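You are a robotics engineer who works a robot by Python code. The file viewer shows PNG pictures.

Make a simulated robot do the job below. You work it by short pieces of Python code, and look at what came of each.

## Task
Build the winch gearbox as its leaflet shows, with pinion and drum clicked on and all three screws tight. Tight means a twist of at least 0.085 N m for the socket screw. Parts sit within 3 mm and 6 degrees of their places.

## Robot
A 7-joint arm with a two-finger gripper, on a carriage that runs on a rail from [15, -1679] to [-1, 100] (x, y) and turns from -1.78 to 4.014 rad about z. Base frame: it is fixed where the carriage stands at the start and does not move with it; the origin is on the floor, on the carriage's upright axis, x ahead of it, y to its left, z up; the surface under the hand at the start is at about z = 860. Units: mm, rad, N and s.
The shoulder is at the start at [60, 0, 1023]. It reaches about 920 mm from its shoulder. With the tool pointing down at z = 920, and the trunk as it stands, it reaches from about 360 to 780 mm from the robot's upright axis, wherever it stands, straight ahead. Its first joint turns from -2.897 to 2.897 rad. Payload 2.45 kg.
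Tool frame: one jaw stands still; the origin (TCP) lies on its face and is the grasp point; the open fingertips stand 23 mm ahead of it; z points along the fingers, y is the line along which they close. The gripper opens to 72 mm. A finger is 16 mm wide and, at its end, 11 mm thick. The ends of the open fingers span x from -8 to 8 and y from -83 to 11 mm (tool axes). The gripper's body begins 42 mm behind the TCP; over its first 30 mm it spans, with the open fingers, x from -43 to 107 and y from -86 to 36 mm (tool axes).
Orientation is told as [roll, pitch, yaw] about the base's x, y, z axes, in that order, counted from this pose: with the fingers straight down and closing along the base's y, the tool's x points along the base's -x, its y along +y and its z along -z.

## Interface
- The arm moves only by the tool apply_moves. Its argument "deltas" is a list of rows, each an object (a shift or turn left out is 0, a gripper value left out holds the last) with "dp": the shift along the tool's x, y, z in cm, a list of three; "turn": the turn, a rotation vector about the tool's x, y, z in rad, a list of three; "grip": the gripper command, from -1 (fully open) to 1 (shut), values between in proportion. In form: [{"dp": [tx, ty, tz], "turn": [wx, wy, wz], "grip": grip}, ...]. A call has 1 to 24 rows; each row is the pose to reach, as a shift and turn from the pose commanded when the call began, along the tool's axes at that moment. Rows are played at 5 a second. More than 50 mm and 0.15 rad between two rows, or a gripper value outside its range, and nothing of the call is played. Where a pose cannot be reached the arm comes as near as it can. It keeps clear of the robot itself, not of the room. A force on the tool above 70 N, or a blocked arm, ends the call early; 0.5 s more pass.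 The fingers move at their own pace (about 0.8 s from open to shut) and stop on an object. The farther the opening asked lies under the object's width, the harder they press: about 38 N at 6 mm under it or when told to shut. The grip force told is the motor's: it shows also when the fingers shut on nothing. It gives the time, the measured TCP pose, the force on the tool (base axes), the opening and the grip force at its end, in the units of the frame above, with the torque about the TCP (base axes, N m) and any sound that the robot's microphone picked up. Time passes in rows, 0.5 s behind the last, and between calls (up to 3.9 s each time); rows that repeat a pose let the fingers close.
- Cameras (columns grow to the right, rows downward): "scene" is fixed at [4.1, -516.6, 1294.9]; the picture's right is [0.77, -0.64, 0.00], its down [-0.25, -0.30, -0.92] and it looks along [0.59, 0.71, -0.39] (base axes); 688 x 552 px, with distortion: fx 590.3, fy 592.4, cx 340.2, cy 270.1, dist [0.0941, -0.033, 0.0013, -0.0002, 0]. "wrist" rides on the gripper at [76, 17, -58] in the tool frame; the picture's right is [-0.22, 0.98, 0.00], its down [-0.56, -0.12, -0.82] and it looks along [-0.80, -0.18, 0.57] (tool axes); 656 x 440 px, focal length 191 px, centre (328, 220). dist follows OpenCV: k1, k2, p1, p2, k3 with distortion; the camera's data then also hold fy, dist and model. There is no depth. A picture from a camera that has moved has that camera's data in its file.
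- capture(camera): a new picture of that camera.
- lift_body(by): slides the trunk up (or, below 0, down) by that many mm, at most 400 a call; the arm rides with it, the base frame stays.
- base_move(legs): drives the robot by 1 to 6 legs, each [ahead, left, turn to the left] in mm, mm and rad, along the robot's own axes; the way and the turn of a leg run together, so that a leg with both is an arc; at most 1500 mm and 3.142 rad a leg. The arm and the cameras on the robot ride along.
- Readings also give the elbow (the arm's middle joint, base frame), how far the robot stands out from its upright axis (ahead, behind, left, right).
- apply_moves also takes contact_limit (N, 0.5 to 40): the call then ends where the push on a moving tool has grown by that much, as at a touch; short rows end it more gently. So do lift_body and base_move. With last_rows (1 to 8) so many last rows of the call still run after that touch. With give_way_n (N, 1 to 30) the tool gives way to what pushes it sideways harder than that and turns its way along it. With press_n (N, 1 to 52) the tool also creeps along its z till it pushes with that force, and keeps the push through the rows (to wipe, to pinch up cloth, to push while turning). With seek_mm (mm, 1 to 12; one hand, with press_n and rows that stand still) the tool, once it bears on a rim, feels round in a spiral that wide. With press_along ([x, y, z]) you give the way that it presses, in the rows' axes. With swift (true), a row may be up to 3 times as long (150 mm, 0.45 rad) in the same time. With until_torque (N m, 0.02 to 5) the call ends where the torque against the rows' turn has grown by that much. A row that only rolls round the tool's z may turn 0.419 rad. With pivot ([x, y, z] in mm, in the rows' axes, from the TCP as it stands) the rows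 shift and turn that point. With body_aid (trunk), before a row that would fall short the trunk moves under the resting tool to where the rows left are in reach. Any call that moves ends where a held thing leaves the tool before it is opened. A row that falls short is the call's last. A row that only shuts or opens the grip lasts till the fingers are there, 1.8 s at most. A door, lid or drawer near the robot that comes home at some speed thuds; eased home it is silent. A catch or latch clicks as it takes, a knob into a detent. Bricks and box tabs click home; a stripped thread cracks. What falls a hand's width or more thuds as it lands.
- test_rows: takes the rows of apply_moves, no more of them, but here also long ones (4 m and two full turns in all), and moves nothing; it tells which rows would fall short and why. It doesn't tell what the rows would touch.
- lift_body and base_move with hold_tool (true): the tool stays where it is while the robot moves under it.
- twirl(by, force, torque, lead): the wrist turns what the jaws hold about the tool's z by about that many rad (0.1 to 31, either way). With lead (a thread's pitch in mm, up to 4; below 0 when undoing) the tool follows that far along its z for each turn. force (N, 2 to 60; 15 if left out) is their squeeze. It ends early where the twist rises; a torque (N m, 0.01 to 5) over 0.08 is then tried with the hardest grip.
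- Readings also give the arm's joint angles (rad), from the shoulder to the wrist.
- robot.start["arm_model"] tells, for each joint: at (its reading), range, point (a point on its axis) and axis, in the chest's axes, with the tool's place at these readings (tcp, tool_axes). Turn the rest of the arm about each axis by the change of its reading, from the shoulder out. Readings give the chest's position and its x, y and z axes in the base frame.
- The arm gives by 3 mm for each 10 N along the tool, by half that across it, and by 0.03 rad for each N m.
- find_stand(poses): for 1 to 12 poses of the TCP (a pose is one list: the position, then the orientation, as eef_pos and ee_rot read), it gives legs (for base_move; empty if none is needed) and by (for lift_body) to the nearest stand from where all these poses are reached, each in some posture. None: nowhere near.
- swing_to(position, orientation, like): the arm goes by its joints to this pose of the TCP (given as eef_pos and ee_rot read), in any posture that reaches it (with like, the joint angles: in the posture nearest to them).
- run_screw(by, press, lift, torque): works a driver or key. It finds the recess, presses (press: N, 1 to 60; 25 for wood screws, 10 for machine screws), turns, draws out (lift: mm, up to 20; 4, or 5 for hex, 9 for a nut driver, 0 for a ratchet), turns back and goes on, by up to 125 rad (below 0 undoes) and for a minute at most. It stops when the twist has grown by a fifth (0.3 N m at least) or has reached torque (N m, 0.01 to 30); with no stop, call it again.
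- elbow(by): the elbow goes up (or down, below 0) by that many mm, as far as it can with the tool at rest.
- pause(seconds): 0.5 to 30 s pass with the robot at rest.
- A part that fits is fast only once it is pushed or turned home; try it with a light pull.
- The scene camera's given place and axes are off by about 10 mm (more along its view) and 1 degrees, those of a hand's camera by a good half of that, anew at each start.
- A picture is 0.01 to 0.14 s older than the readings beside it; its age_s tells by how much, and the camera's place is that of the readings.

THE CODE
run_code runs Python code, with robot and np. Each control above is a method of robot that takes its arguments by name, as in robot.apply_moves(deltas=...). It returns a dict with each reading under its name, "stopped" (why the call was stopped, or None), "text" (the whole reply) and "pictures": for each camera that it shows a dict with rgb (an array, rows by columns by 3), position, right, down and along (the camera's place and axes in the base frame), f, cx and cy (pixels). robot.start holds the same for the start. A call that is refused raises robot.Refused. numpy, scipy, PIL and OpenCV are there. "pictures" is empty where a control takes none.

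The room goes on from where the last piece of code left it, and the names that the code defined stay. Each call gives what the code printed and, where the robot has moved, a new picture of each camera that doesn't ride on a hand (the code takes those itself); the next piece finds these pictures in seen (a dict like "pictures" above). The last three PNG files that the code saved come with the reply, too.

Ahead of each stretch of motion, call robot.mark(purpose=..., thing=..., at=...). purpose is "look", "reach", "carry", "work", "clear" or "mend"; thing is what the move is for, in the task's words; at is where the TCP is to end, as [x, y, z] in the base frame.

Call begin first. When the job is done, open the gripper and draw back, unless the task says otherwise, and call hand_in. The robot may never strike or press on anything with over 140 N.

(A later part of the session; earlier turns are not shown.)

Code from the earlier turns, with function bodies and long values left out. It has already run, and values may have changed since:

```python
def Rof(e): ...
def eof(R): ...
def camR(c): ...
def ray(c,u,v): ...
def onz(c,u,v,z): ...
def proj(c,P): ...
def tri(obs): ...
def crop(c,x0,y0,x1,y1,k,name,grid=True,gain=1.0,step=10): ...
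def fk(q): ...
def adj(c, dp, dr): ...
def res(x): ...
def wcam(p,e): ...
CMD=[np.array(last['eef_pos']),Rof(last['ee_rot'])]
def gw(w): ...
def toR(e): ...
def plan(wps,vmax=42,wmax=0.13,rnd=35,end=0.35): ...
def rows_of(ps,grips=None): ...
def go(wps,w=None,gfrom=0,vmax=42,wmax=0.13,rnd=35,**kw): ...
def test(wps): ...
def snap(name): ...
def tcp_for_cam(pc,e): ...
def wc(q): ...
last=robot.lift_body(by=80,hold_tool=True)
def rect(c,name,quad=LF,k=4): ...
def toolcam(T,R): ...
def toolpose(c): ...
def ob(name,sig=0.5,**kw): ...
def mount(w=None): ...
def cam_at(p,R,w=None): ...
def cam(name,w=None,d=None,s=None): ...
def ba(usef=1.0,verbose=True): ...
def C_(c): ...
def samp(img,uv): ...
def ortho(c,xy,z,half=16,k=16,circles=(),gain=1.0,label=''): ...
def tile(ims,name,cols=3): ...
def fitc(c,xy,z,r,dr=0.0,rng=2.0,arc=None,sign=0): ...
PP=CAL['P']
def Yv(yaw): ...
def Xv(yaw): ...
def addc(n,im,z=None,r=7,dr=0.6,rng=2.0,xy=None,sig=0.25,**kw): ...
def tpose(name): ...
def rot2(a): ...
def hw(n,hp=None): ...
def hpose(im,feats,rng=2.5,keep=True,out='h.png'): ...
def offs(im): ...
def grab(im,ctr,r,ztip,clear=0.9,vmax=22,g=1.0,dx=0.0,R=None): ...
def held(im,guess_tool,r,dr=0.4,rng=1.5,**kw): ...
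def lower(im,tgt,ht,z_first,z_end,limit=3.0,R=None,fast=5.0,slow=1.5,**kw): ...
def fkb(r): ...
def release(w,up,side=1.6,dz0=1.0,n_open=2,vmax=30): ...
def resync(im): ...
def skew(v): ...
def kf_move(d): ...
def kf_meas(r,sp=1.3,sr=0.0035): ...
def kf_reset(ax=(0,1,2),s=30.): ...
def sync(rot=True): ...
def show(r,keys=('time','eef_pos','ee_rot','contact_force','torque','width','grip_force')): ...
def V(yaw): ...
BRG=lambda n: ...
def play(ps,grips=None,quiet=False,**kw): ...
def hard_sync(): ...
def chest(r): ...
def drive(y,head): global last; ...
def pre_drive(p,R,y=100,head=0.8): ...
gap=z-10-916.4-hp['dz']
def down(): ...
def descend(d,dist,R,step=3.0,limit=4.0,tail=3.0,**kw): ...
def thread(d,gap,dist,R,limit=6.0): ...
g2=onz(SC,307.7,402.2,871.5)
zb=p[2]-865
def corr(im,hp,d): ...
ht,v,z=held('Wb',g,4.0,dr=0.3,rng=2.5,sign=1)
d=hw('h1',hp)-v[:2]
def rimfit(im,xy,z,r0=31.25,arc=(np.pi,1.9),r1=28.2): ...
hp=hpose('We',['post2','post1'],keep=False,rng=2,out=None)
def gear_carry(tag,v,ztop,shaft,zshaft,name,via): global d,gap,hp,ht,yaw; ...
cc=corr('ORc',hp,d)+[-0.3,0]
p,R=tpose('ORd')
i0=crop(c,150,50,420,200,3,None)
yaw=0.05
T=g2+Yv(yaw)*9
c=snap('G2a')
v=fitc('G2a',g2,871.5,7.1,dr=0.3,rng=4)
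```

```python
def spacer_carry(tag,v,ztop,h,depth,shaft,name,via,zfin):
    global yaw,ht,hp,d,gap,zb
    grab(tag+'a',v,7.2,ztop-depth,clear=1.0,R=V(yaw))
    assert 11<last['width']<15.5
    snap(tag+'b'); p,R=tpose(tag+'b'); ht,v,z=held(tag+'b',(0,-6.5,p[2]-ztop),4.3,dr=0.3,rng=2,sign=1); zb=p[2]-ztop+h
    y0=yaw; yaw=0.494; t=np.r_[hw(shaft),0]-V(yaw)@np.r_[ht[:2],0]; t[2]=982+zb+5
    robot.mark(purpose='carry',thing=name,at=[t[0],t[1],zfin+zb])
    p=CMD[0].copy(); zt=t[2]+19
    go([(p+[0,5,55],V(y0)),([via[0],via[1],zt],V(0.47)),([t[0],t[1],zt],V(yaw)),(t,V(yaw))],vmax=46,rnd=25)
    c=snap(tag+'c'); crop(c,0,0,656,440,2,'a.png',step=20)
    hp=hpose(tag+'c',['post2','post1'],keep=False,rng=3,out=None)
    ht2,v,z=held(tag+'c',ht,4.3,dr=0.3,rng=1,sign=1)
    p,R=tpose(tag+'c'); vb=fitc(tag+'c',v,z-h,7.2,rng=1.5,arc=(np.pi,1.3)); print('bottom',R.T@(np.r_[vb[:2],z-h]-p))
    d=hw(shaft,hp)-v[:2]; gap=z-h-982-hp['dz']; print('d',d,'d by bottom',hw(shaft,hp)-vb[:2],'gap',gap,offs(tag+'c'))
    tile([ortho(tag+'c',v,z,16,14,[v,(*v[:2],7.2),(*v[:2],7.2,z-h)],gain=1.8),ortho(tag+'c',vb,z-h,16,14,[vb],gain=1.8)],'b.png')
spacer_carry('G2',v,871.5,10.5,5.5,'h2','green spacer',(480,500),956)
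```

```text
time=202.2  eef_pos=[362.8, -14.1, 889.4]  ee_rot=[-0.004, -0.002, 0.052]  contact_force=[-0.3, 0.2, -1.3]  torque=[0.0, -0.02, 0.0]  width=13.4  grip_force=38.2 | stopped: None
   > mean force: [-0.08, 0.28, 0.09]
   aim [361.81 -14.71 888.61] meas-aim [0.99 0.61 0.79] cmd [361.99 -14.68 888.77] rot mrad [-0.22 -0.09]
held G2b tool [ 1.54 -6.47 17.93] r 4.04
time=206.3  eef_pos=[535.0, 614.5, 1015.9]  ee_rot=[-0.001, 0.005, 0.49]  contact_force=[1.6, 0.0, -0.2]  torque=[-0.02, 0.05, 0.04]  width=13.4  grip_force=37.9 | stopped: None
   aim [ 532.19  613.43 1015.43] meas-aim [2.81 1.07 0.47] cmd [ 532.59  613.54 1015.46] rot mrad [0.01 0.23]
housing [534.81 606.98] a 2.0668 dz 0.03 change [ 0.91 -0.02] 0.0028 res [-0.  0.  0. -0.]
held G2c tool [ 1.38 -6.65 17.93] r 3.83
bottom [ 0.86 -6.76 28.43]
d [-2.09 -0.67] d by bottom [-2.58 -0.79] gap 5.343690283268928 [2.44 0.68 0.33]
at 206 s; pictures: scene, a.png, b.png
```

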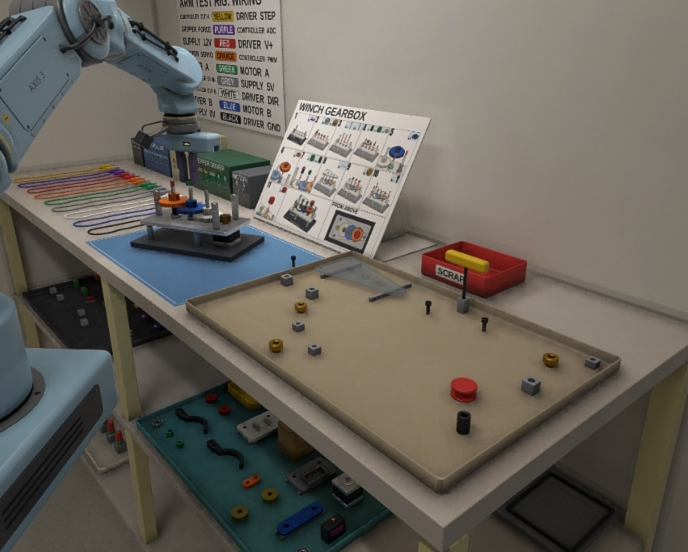

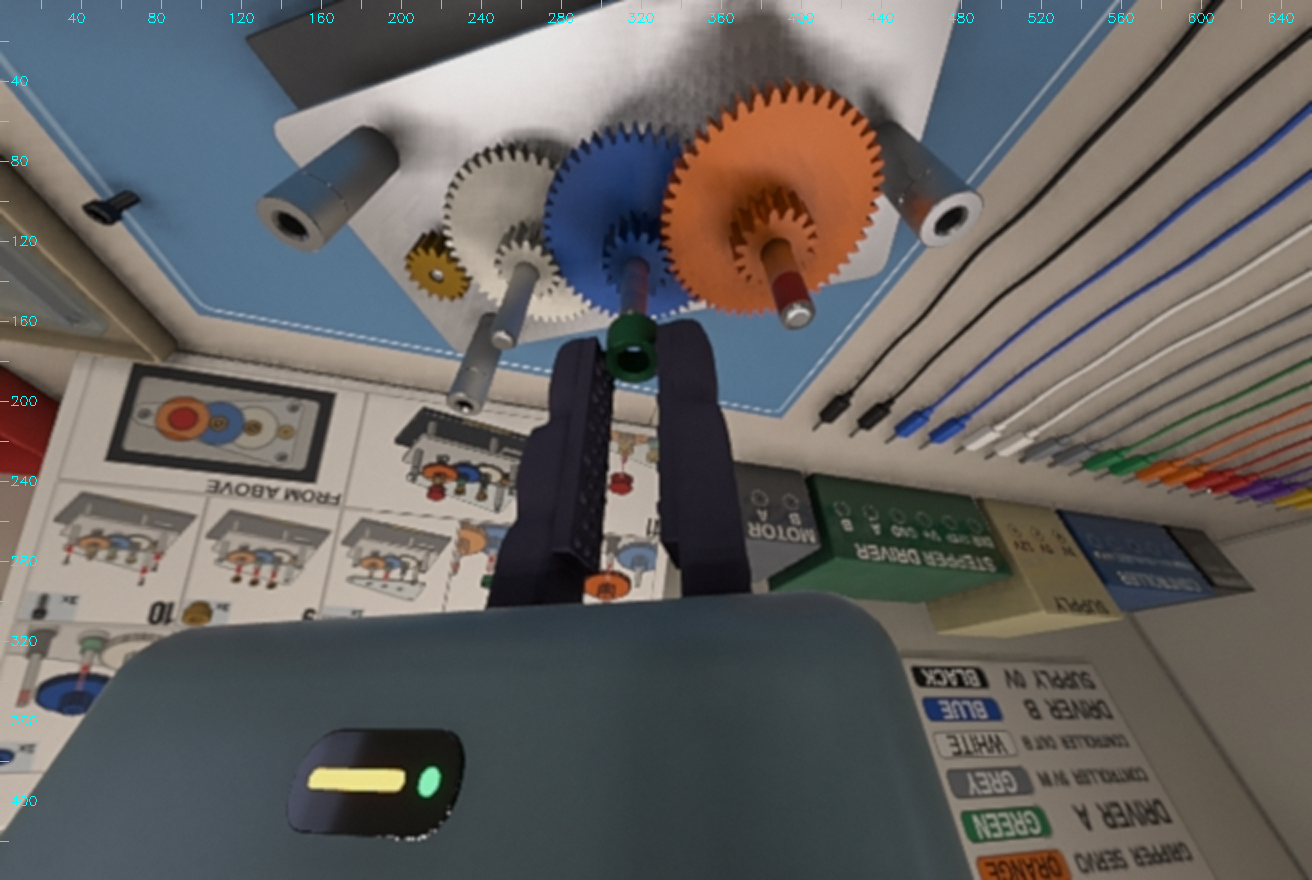

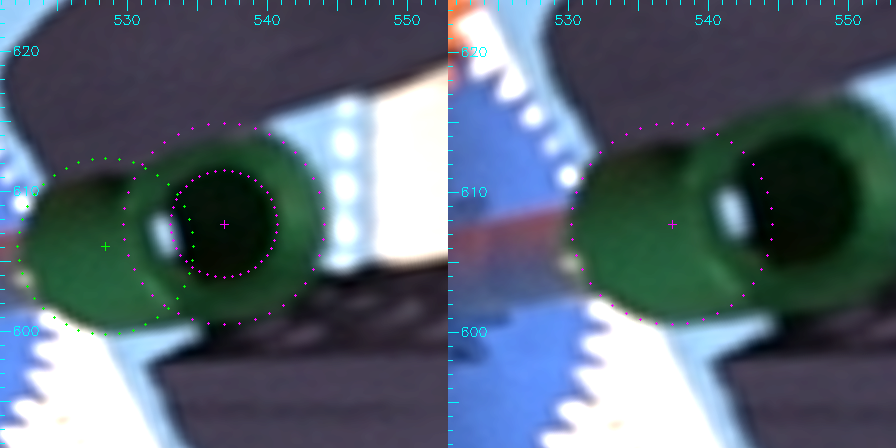

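```python
cc=corr('G2c',hp,d+[-0.25,0])
thread(cc,gap,gap+982-956.3+0.5,V(yaw))
c=snap('G2d'); crop(c,180,80,470,300,4,'a.png',gain=1.2); zt=tpose('G2d')[0][2]-zb; print('bottom z',zt)
assert zt<958.5
robot.mark(purpose='clear',thing='green spacer',at=[531,615,1032])
release(22,48,side=1.6,dz0=1.0,vmax=35)
c=snap('G2e'); i0=crop(c,190,60,450,200,3,None)
yaw=0.1; k=PP['k2'].copy(); T=k+Yv(yaw)*9; T[2]=932
robot.mark(purpose='reach',thing='black spacer',at=[T[0],T[1],900])
go([([520,490,1032],V(0.44)),([T[0],T[1]+8,980],V(yaw)),(T,V(yaw))],w=23,gfrom=0.2,vmax=48)
c=snap('K2a'); crop(c,0,0,656,440,2,'a.png',step=20)
v=fitc('K2a',k,886,7.2,dr=0.3,rng=3); print(v,offs('K2a'))
tile([i0,ortho('K2a',v,886,20,10,[v,(*v[:2],4.5),(*v,865)],gain=2.2)],'b.png')
```

```text
true off [1.53 0.69] corr [-1.27 -0.18]
time=208.7  eef_pos=[532.5, 613.4, 985.1]  ee_rot=[-0.001, 0.003, 0.49]  contact_force=[-0.1, 0.0, 2.4]  torque=[0.02, -0.06, 0.01]  width=13.4  grip_force=38.1 | stopped: None
   aim [531.32 613.35 983.91] meas-aim [1.18 0.05 1.19] cmd [531.38 613.35 983.94] rot mrad [-0.    0.06]
bottom z 956.2312955658064
time=210.2  eef_pos=[531.1, 614.4, 1033.9]  ee_rot=[-0.003, -0.001, 0.498]  contact_force=[0.7, 0.6, 0.0]  torque=[0.03, 0.01, 0.02]  width=21.6  grip_force=0.1 | stopped: None
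   aim [ 530.62  614.76 1032.94] meas-aim [ 0.48 -0.36  0.96] cmd [ 530.65  614.72 1033.05] rot mrad [-0.08 -0.03]
time=214.5  eef_pos=[471.4, -159.4, 933.9]  ee_rot=[-0.002, 0.003, 0.104]  contact_force=[0.3, 0.1, 0.7]  torque=[-0.02, 0.03, 0.01]  width=22.4  grip_force=0.1 | stopped: None
   aim [ 469.47 -158.31  932.  ] meas-aim [ 1.93 -1.09  1.9 ] cmd [ 469.89 -158.46  932.38] rot mrad [-0.3   0.16]
[ 470.36 -167.26    7.44] [ 1.92 -0.59  0.89]
at 214 s; pictures: scene, a.png, b.png
```

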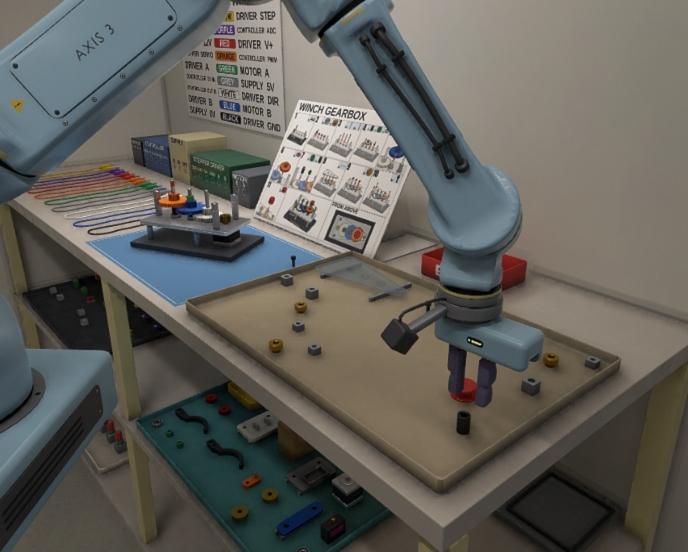

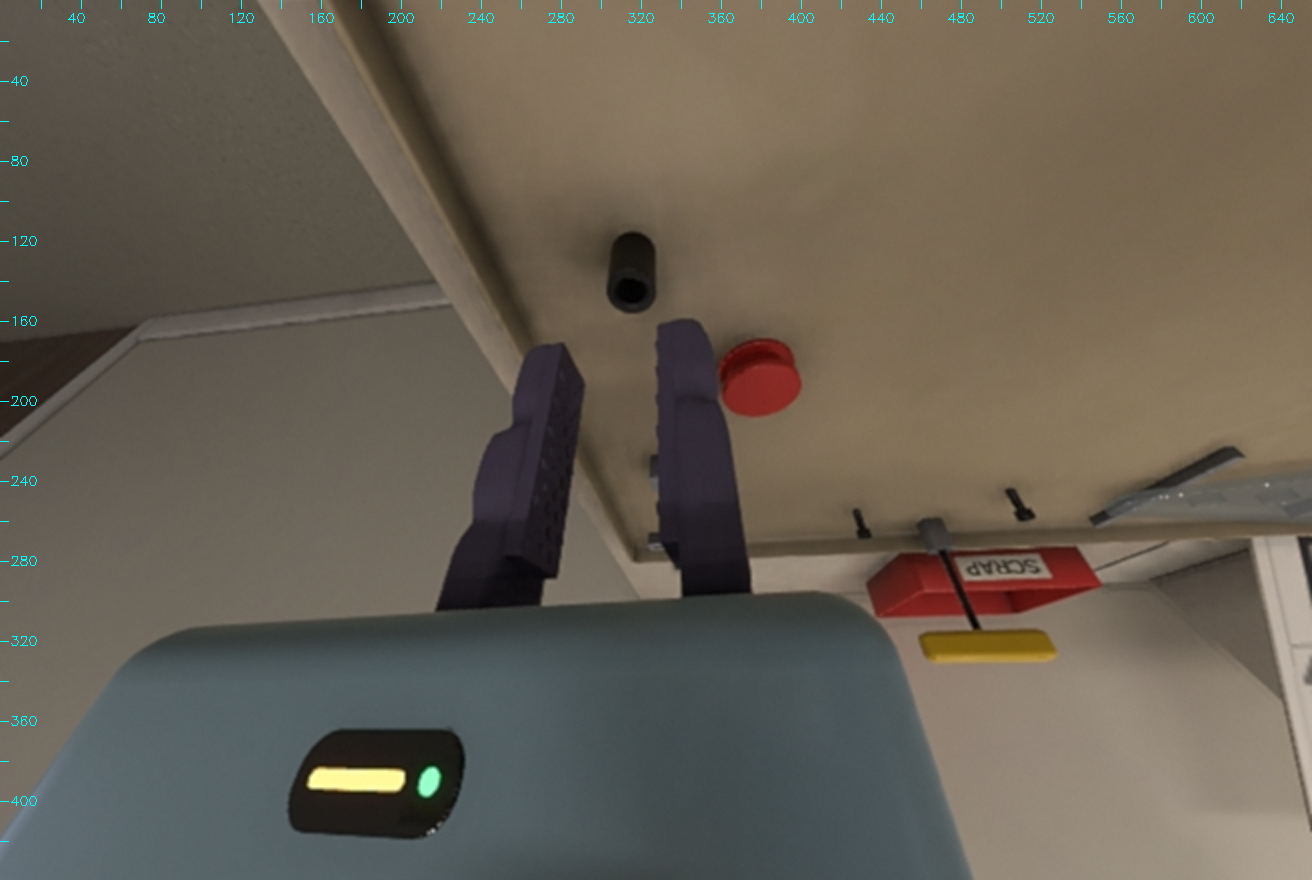

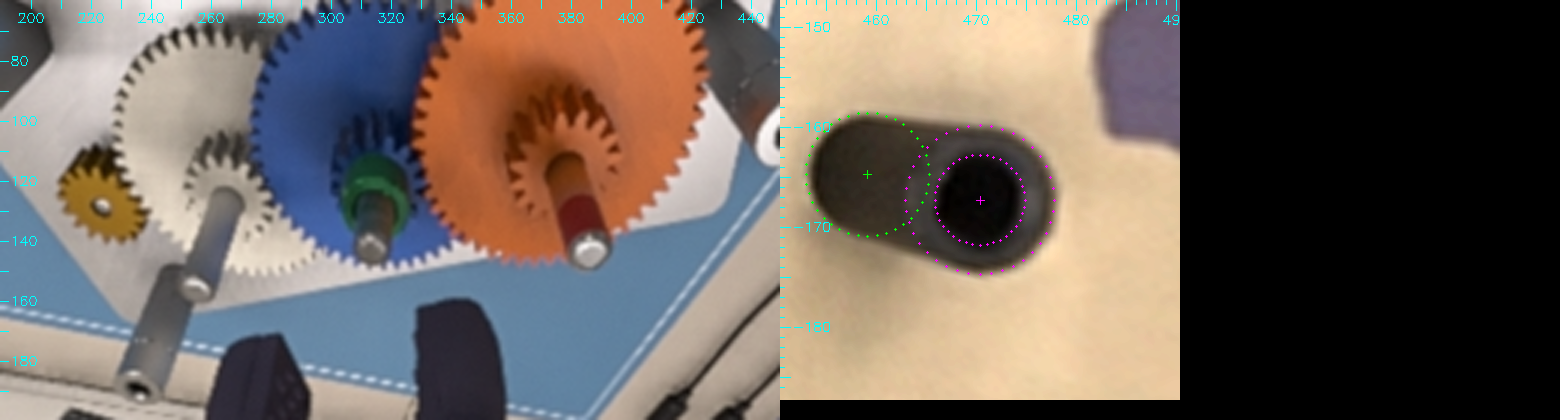

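```python
spacer_carry('K2',v,886,21,10,'h1','black spacer',(525,480),945.6)
```

```text
time=216.6  eef_pos=[467.9, -159.6, 897.3]  ee_rot=[0.0, 0.003, 0.104]  contact_force=[-0.2, 0.3, -0.5]  torque=[-0.02, 0.0, 0.04]  width=13.6  grip_force=38.1 | stopped: None
   > mean force: [-0.09, 0.01, 0.04]
   aim [ 467.7  -159.31  898.11] meas-aim [ 0.2  -0.29 -0.81] cmd [ 467.78 -159.34  897.99] rot mrad [0.09 0.13]
held K2b tool [-0.98 -5.99 10.73] r 4.19
time=221.1  eef_pos=[548.3, 576.3, 1018.7]  ee_rot=[-0.002, 0.001, 0.494]  contact_force=[0.6, 0.0, 0.6]  torque=[0.05, -0.03, 0.03]  width=13.6  grip_force=37.9 | stopped: None
   aim [ 549.14  576.58 1018.73] meas-aim [-0.84 -0.28 -0.03] cmd [ 549.03  576.55 1018.71] rot mrad [-0.07  0.02]
housing [533.79 607.03] a 2.0671 dz 0.51 change [-0.11  0.03] 0.0031 res [-0.01  0.03  0.01 -0.03]
held K2c tool [-1.03 -6.34 10.73] r 4.08
bottom [-1.38 -6.59 31.73]
d [0.78 0.25] d by bottom [0.33 0.35] gap 4.649830779504871 [-0.9   0.18  0.16]
at 221 s; pictures: scene, a.png, b.png
```

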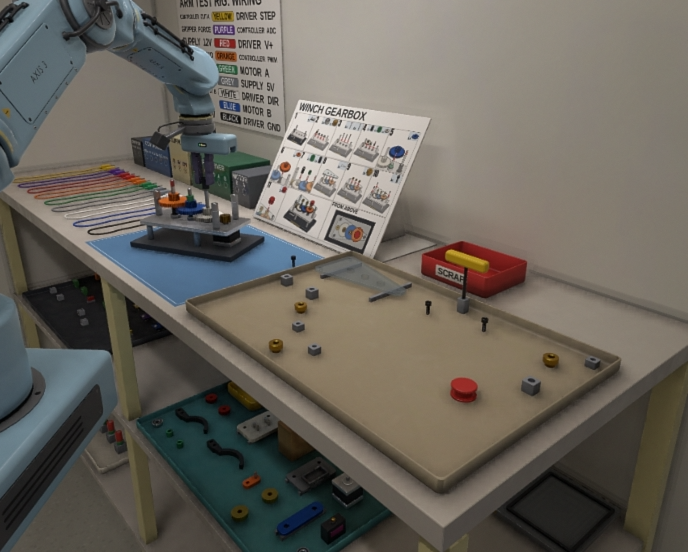

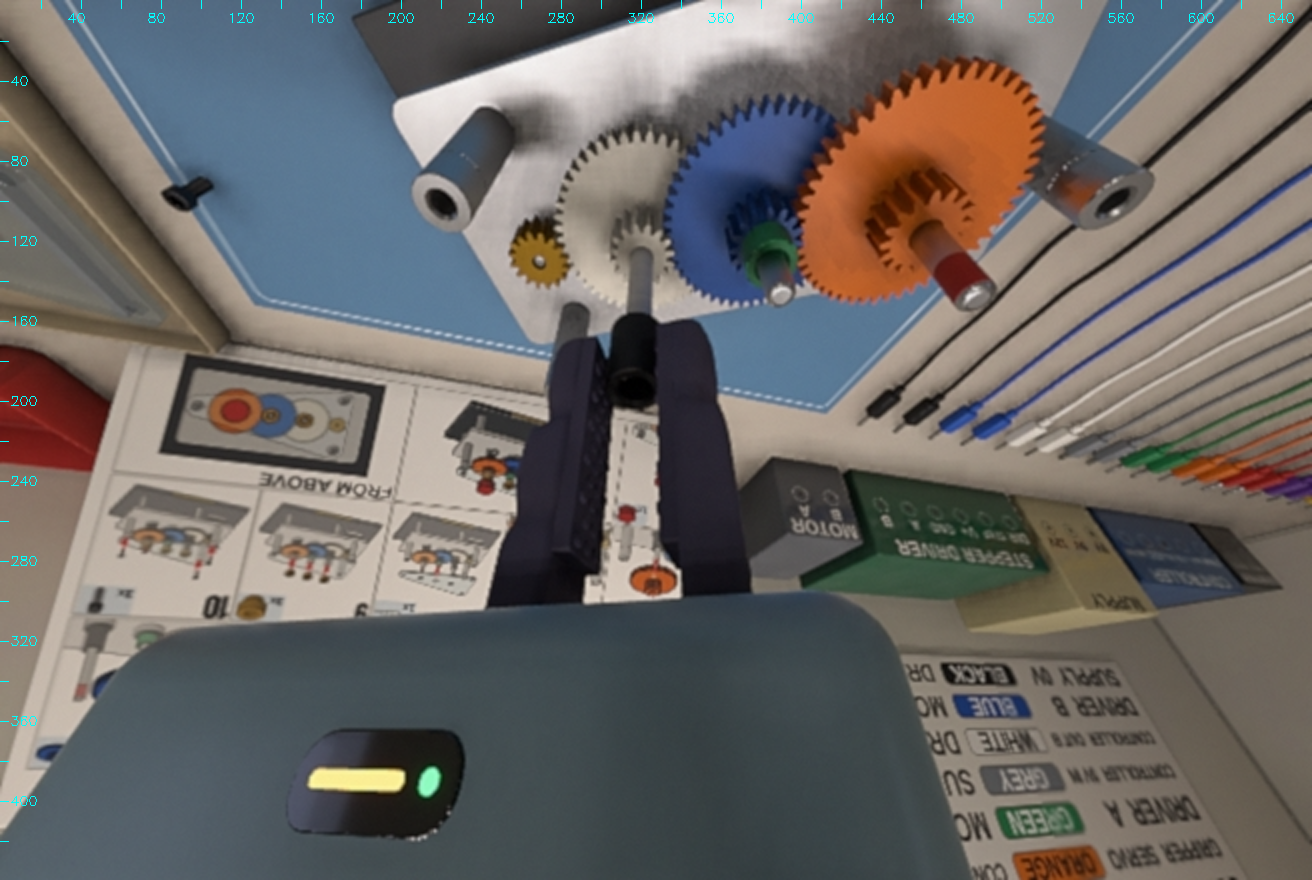

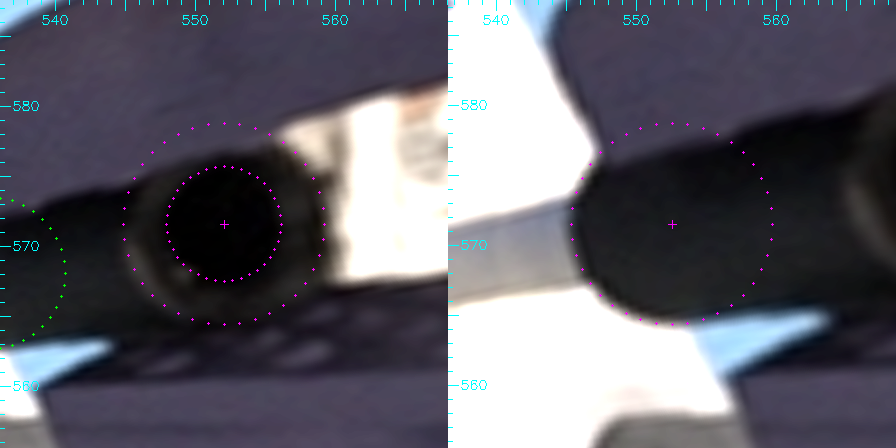

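```python
cc=corr('K2c',hp,d+[-0.2,0])
thread(cc,gap,gap+982-945.5+0.3,V(yaw))
c=snap('K2d'); zt=tpose('K2d')[0][2]-zb; print('bottom z',zt)
assert zt<948
robot.mark(purpose='clear',thing='black spacer',at=[548,578,1028])
release(22,50,side=1.6,dz0=1.0,vmax=35)
c=snap('K2e'); crop(c,180,50,560,200,3,'c.png')
ims=[ortho(n,(668,222),876,115,4,gain=1.3,label=n) for n in ('S1a','S2a','W1','W0')]
tile(ims[:2],'a.png',2); tile(ims[2:],'b.png',2)
```

```text
true off [-0.79  0.14] corr [0.02 0.35]
time=223.9  eef_pos=[548.7, 576.2, 977.7]  ee_rot=[-0.004, 0.001, 0.494]  contact_force=[0.1, 0.5, 2.3]  torque=[0.03, 0.03, -0.02]  width=13.6  grip_force=38.2 | stopped: None
   aim [549.06 576.9  977.26] meas-aim [-0.36 -0.7   0.44] cmd [549.04 576.88 977.26] rot mrad [-0.07  0.  ]
bottom z 946.1836456200025
time=225.4  eef_pos=[548.0, 578.5, 1028.4]  ee_rot=[-0.004, 0.001, 0.494]  contact_force=[-0.5, 0.2, 0.1]  torque=[-0.03, -0.01, 0.01]  width=21.4  grip_force=0.0 | stopped: None
   aim [ 548.28  578.29 1028.26] meas-aim [-0.28  0.21  0.14] cmd [ 548.25  578.32 1028.26] rot mrad [-0.2   0.01]
at 225 s; pictures: scene, c.png, a.png, b.png
```

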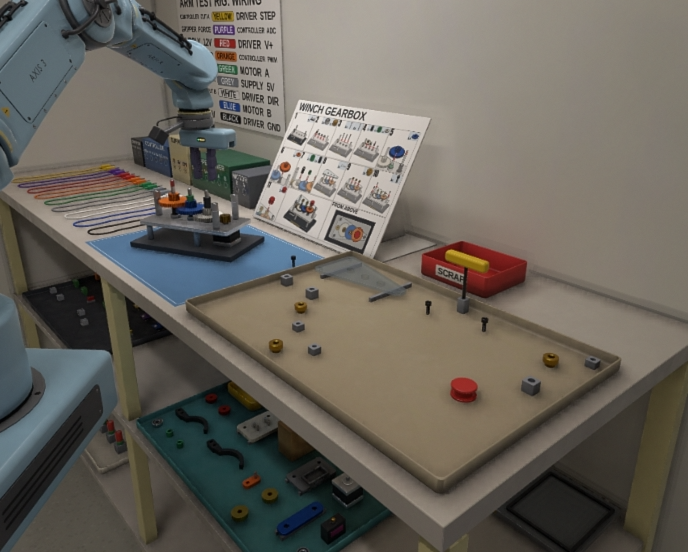

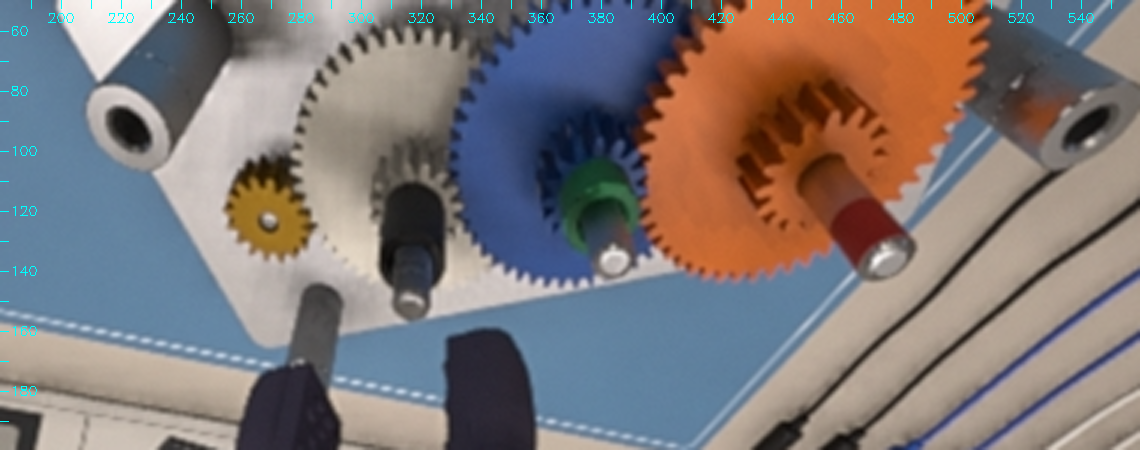

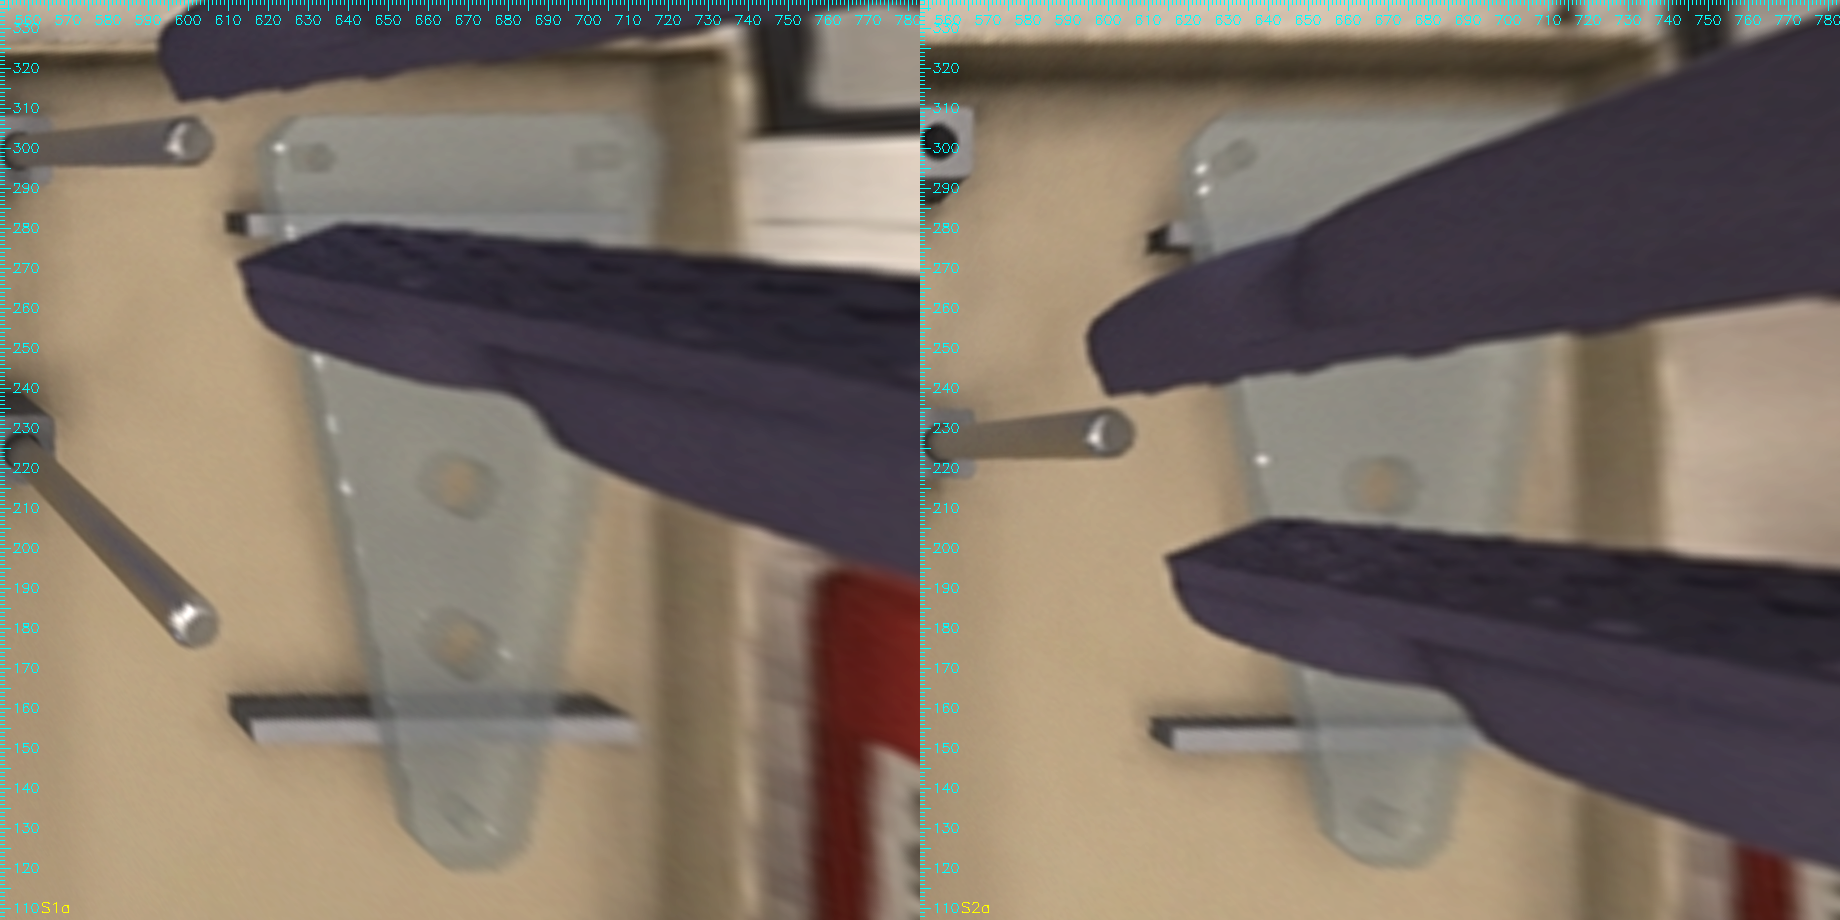

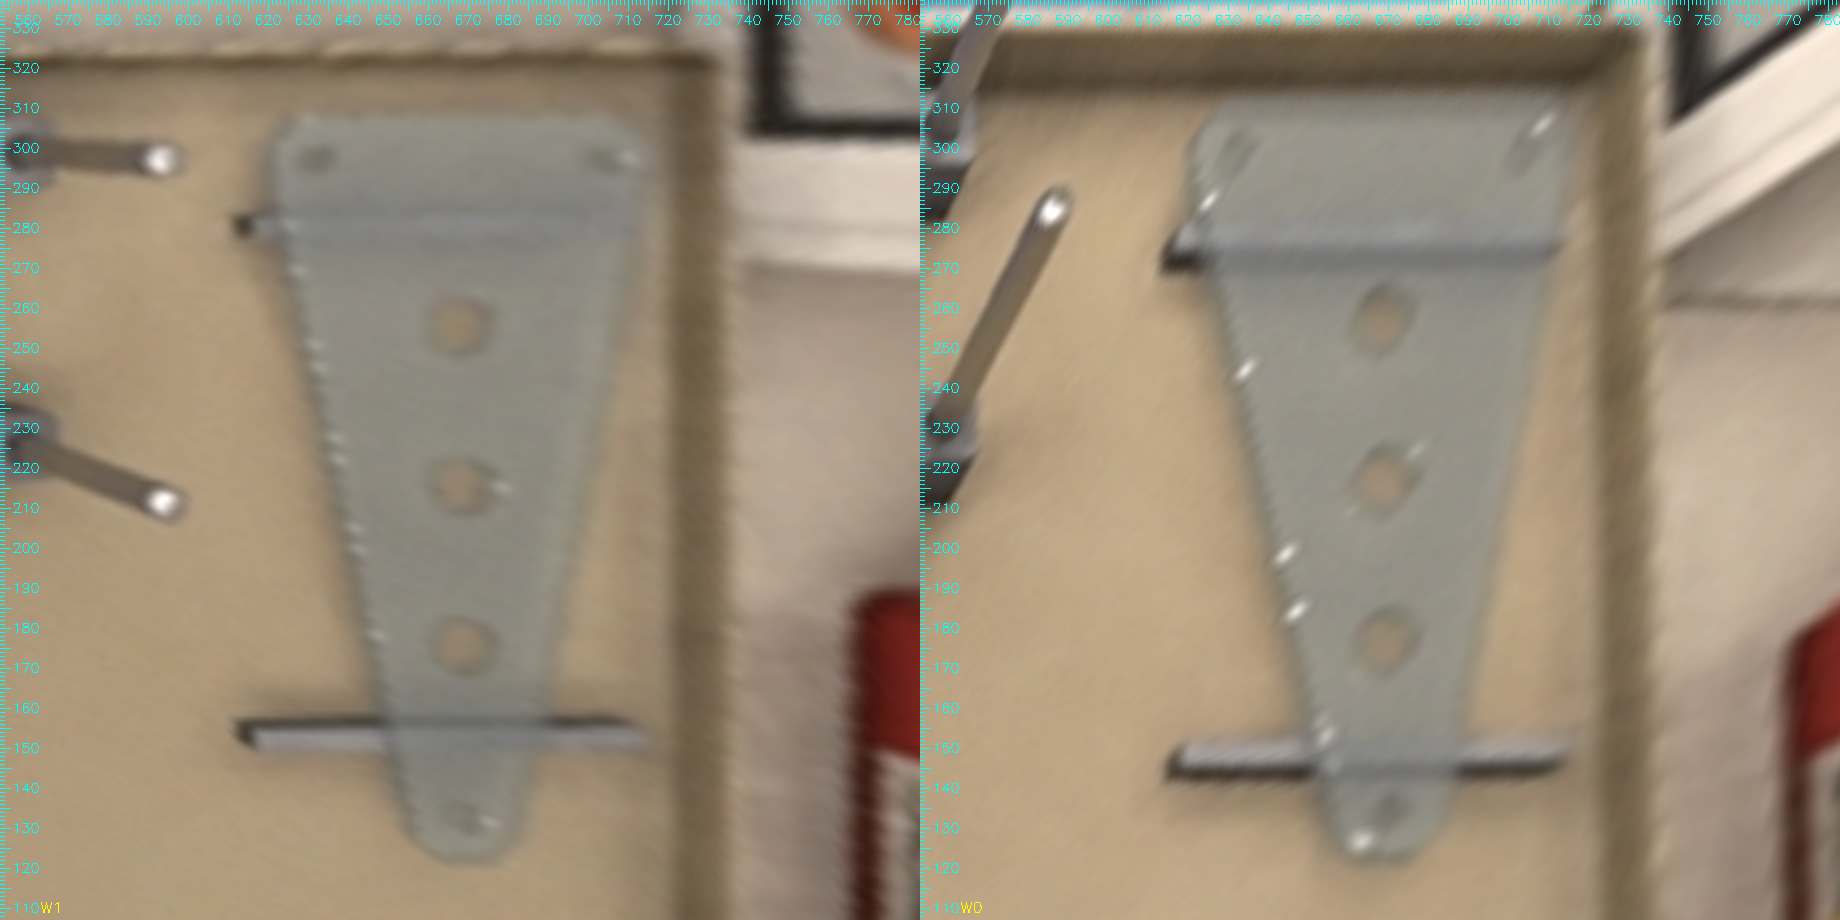

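```python
yaw=np.pi/2; T=np.array([634.5,222,922.])
Tp=np.r_[hw((-7,-32)),1022]
test([(T,V(yaw)),(T-[0,0,31],V(yaw)),([600,420,1022],V(0.3)),(Tp,V(-1.078)),(Tp-[0,0,35],V(-1.078))])
robot.mark(purpose='reach',thing='cover plate',at=[T[0],T[1],891])
go([([565,480,1028],V(0.75)),([T[0],T[1]+5,975],V(yaw)),(T,V(yaw))],w=72.4,gfrom=0.15,vmax=42)
c=snap('Ca'); crop(c,0,0,656,440,2,'a.png',step=20)
tile([ortho('Ca',(668,235),876.5,85,7,gain=1.4)],'b.png')
```

```text
every row is in reach
time=228.4  eef_pos=[633.3, 220.8, 921.4]  ee_rot=[-0.002, 0.001, 1.567]  contact_force=[-0.1, 0.4, -0.5]  torque=[0.06, -0.05, 0.01]  width=71.1  grip_force=0.1 | stopped: None
   aim [634.5 222.  922. ] meas-aim [-1.2 -1.2 -0.6] cmd [634.34 221.84 921.94] rot mrad [-0.06  0.03]
at 228 s; pictures: scene, a.png, b.png
```

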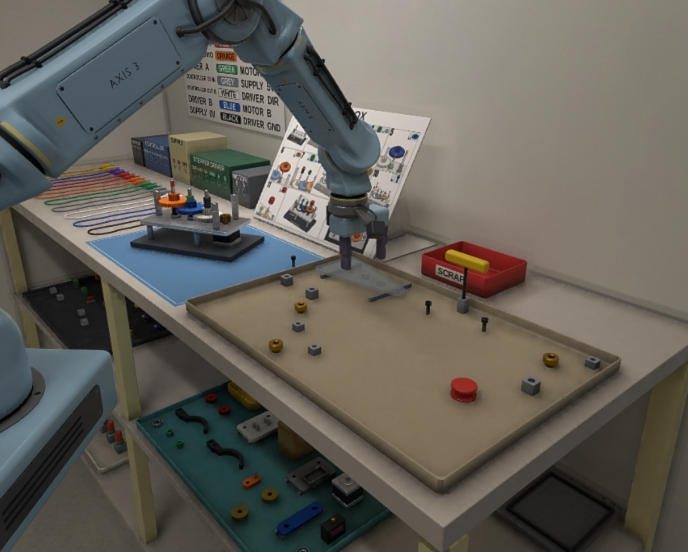

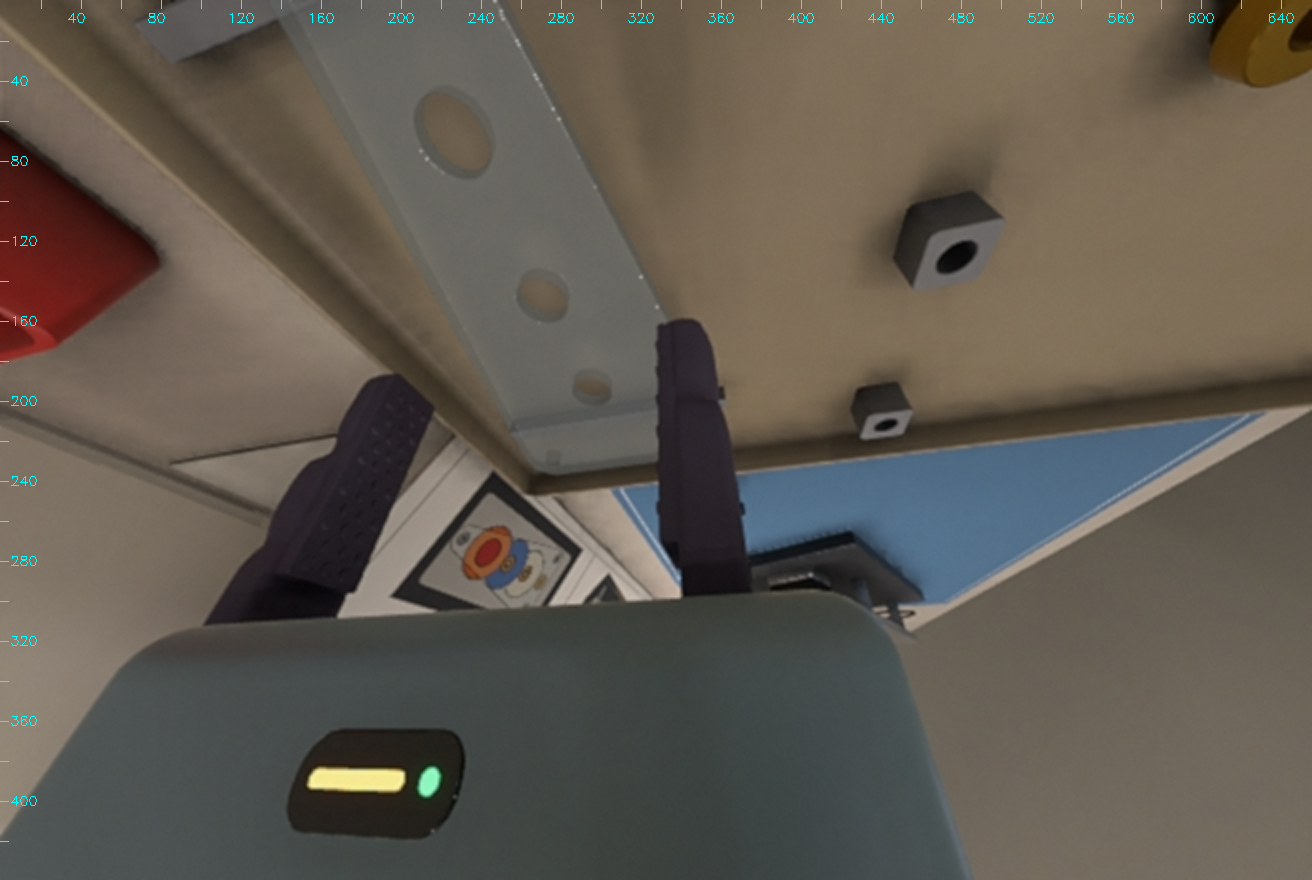

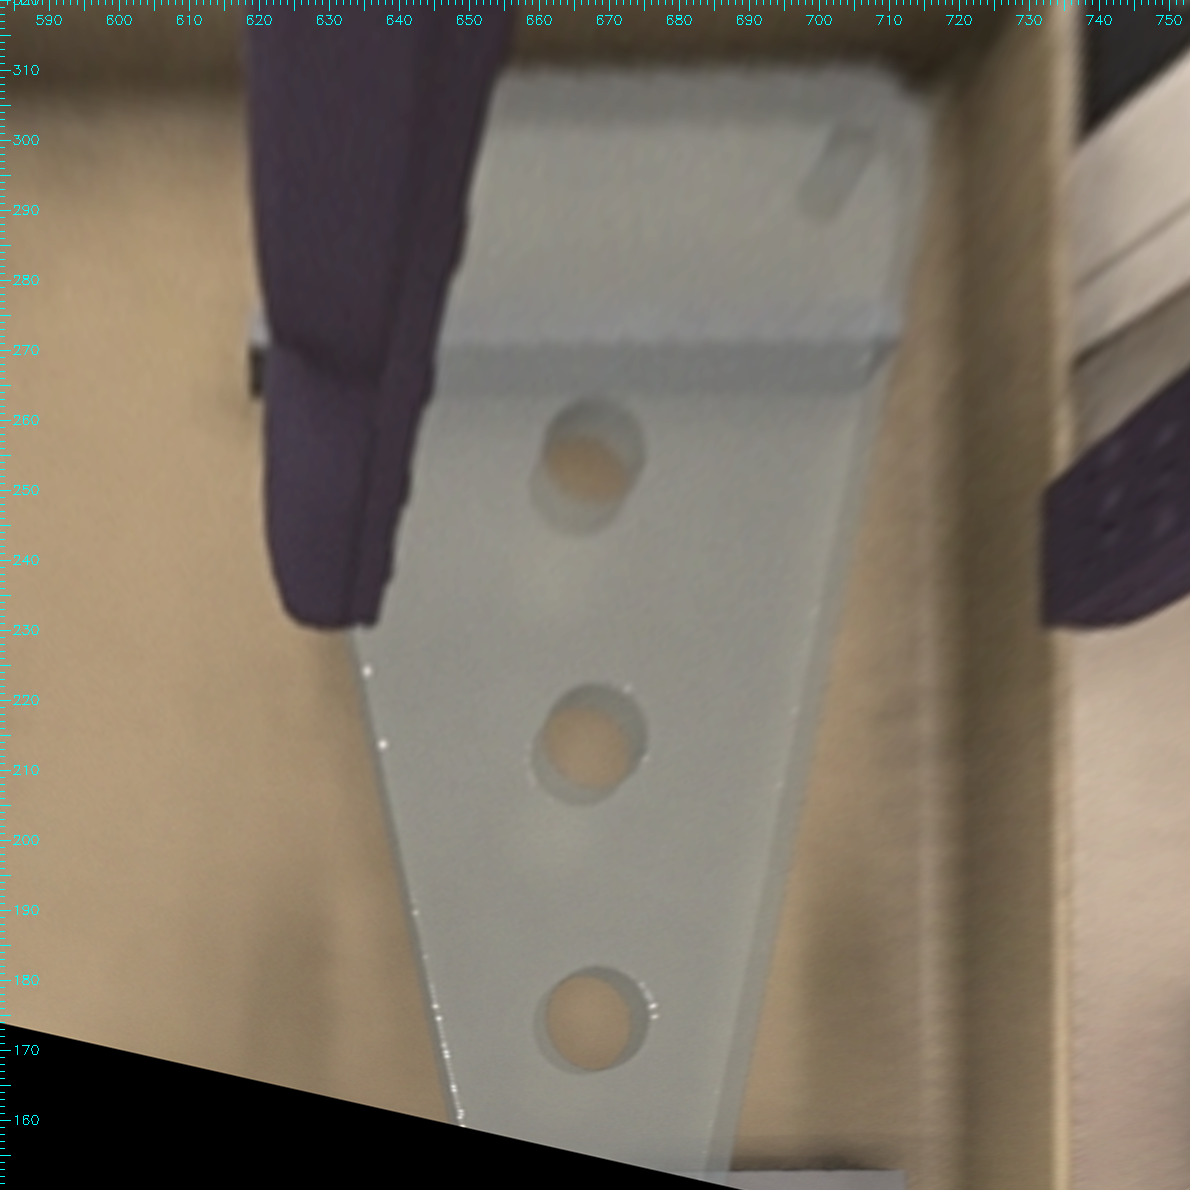

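```python
yaw=1.578
grab('Ca',(667.6,217),32.7,869,clear=2.0,R=V(yaw))
c=snap('Cb'); crop(c,0,0,656,440,2,'a.png',step=20); print(offs('Cb'))
tile([ortho('Cb',(668,235),878,85,7,[(668,175,7.4),(667.7,215,7.4),(667.4,255,7.4)],gain=1.4)],'b.png')
```

```text
time=230.2  eef_pos=[635.9, 217.3, 893.6]  ee_rot=[-0.001, 0.0, 1.575]  contact_force=[0.7, -0.2, 0.0]  torque=[0.0, -0.02, -0.04]  width=64.9  grip_force=36.6 | stopped: None
   > mean force: [-0.01, -0.19, -0.31]
   aim [634.79 217.42 892.62] meas-aim [ 1.11 -0.12  0.98] cmd [634.92 217.4  892.74] rot mrad [-0.09  0.03]
[-0.35 -0.16  0.06]
at 230 s; pictures: scene, a.png, b.png
```

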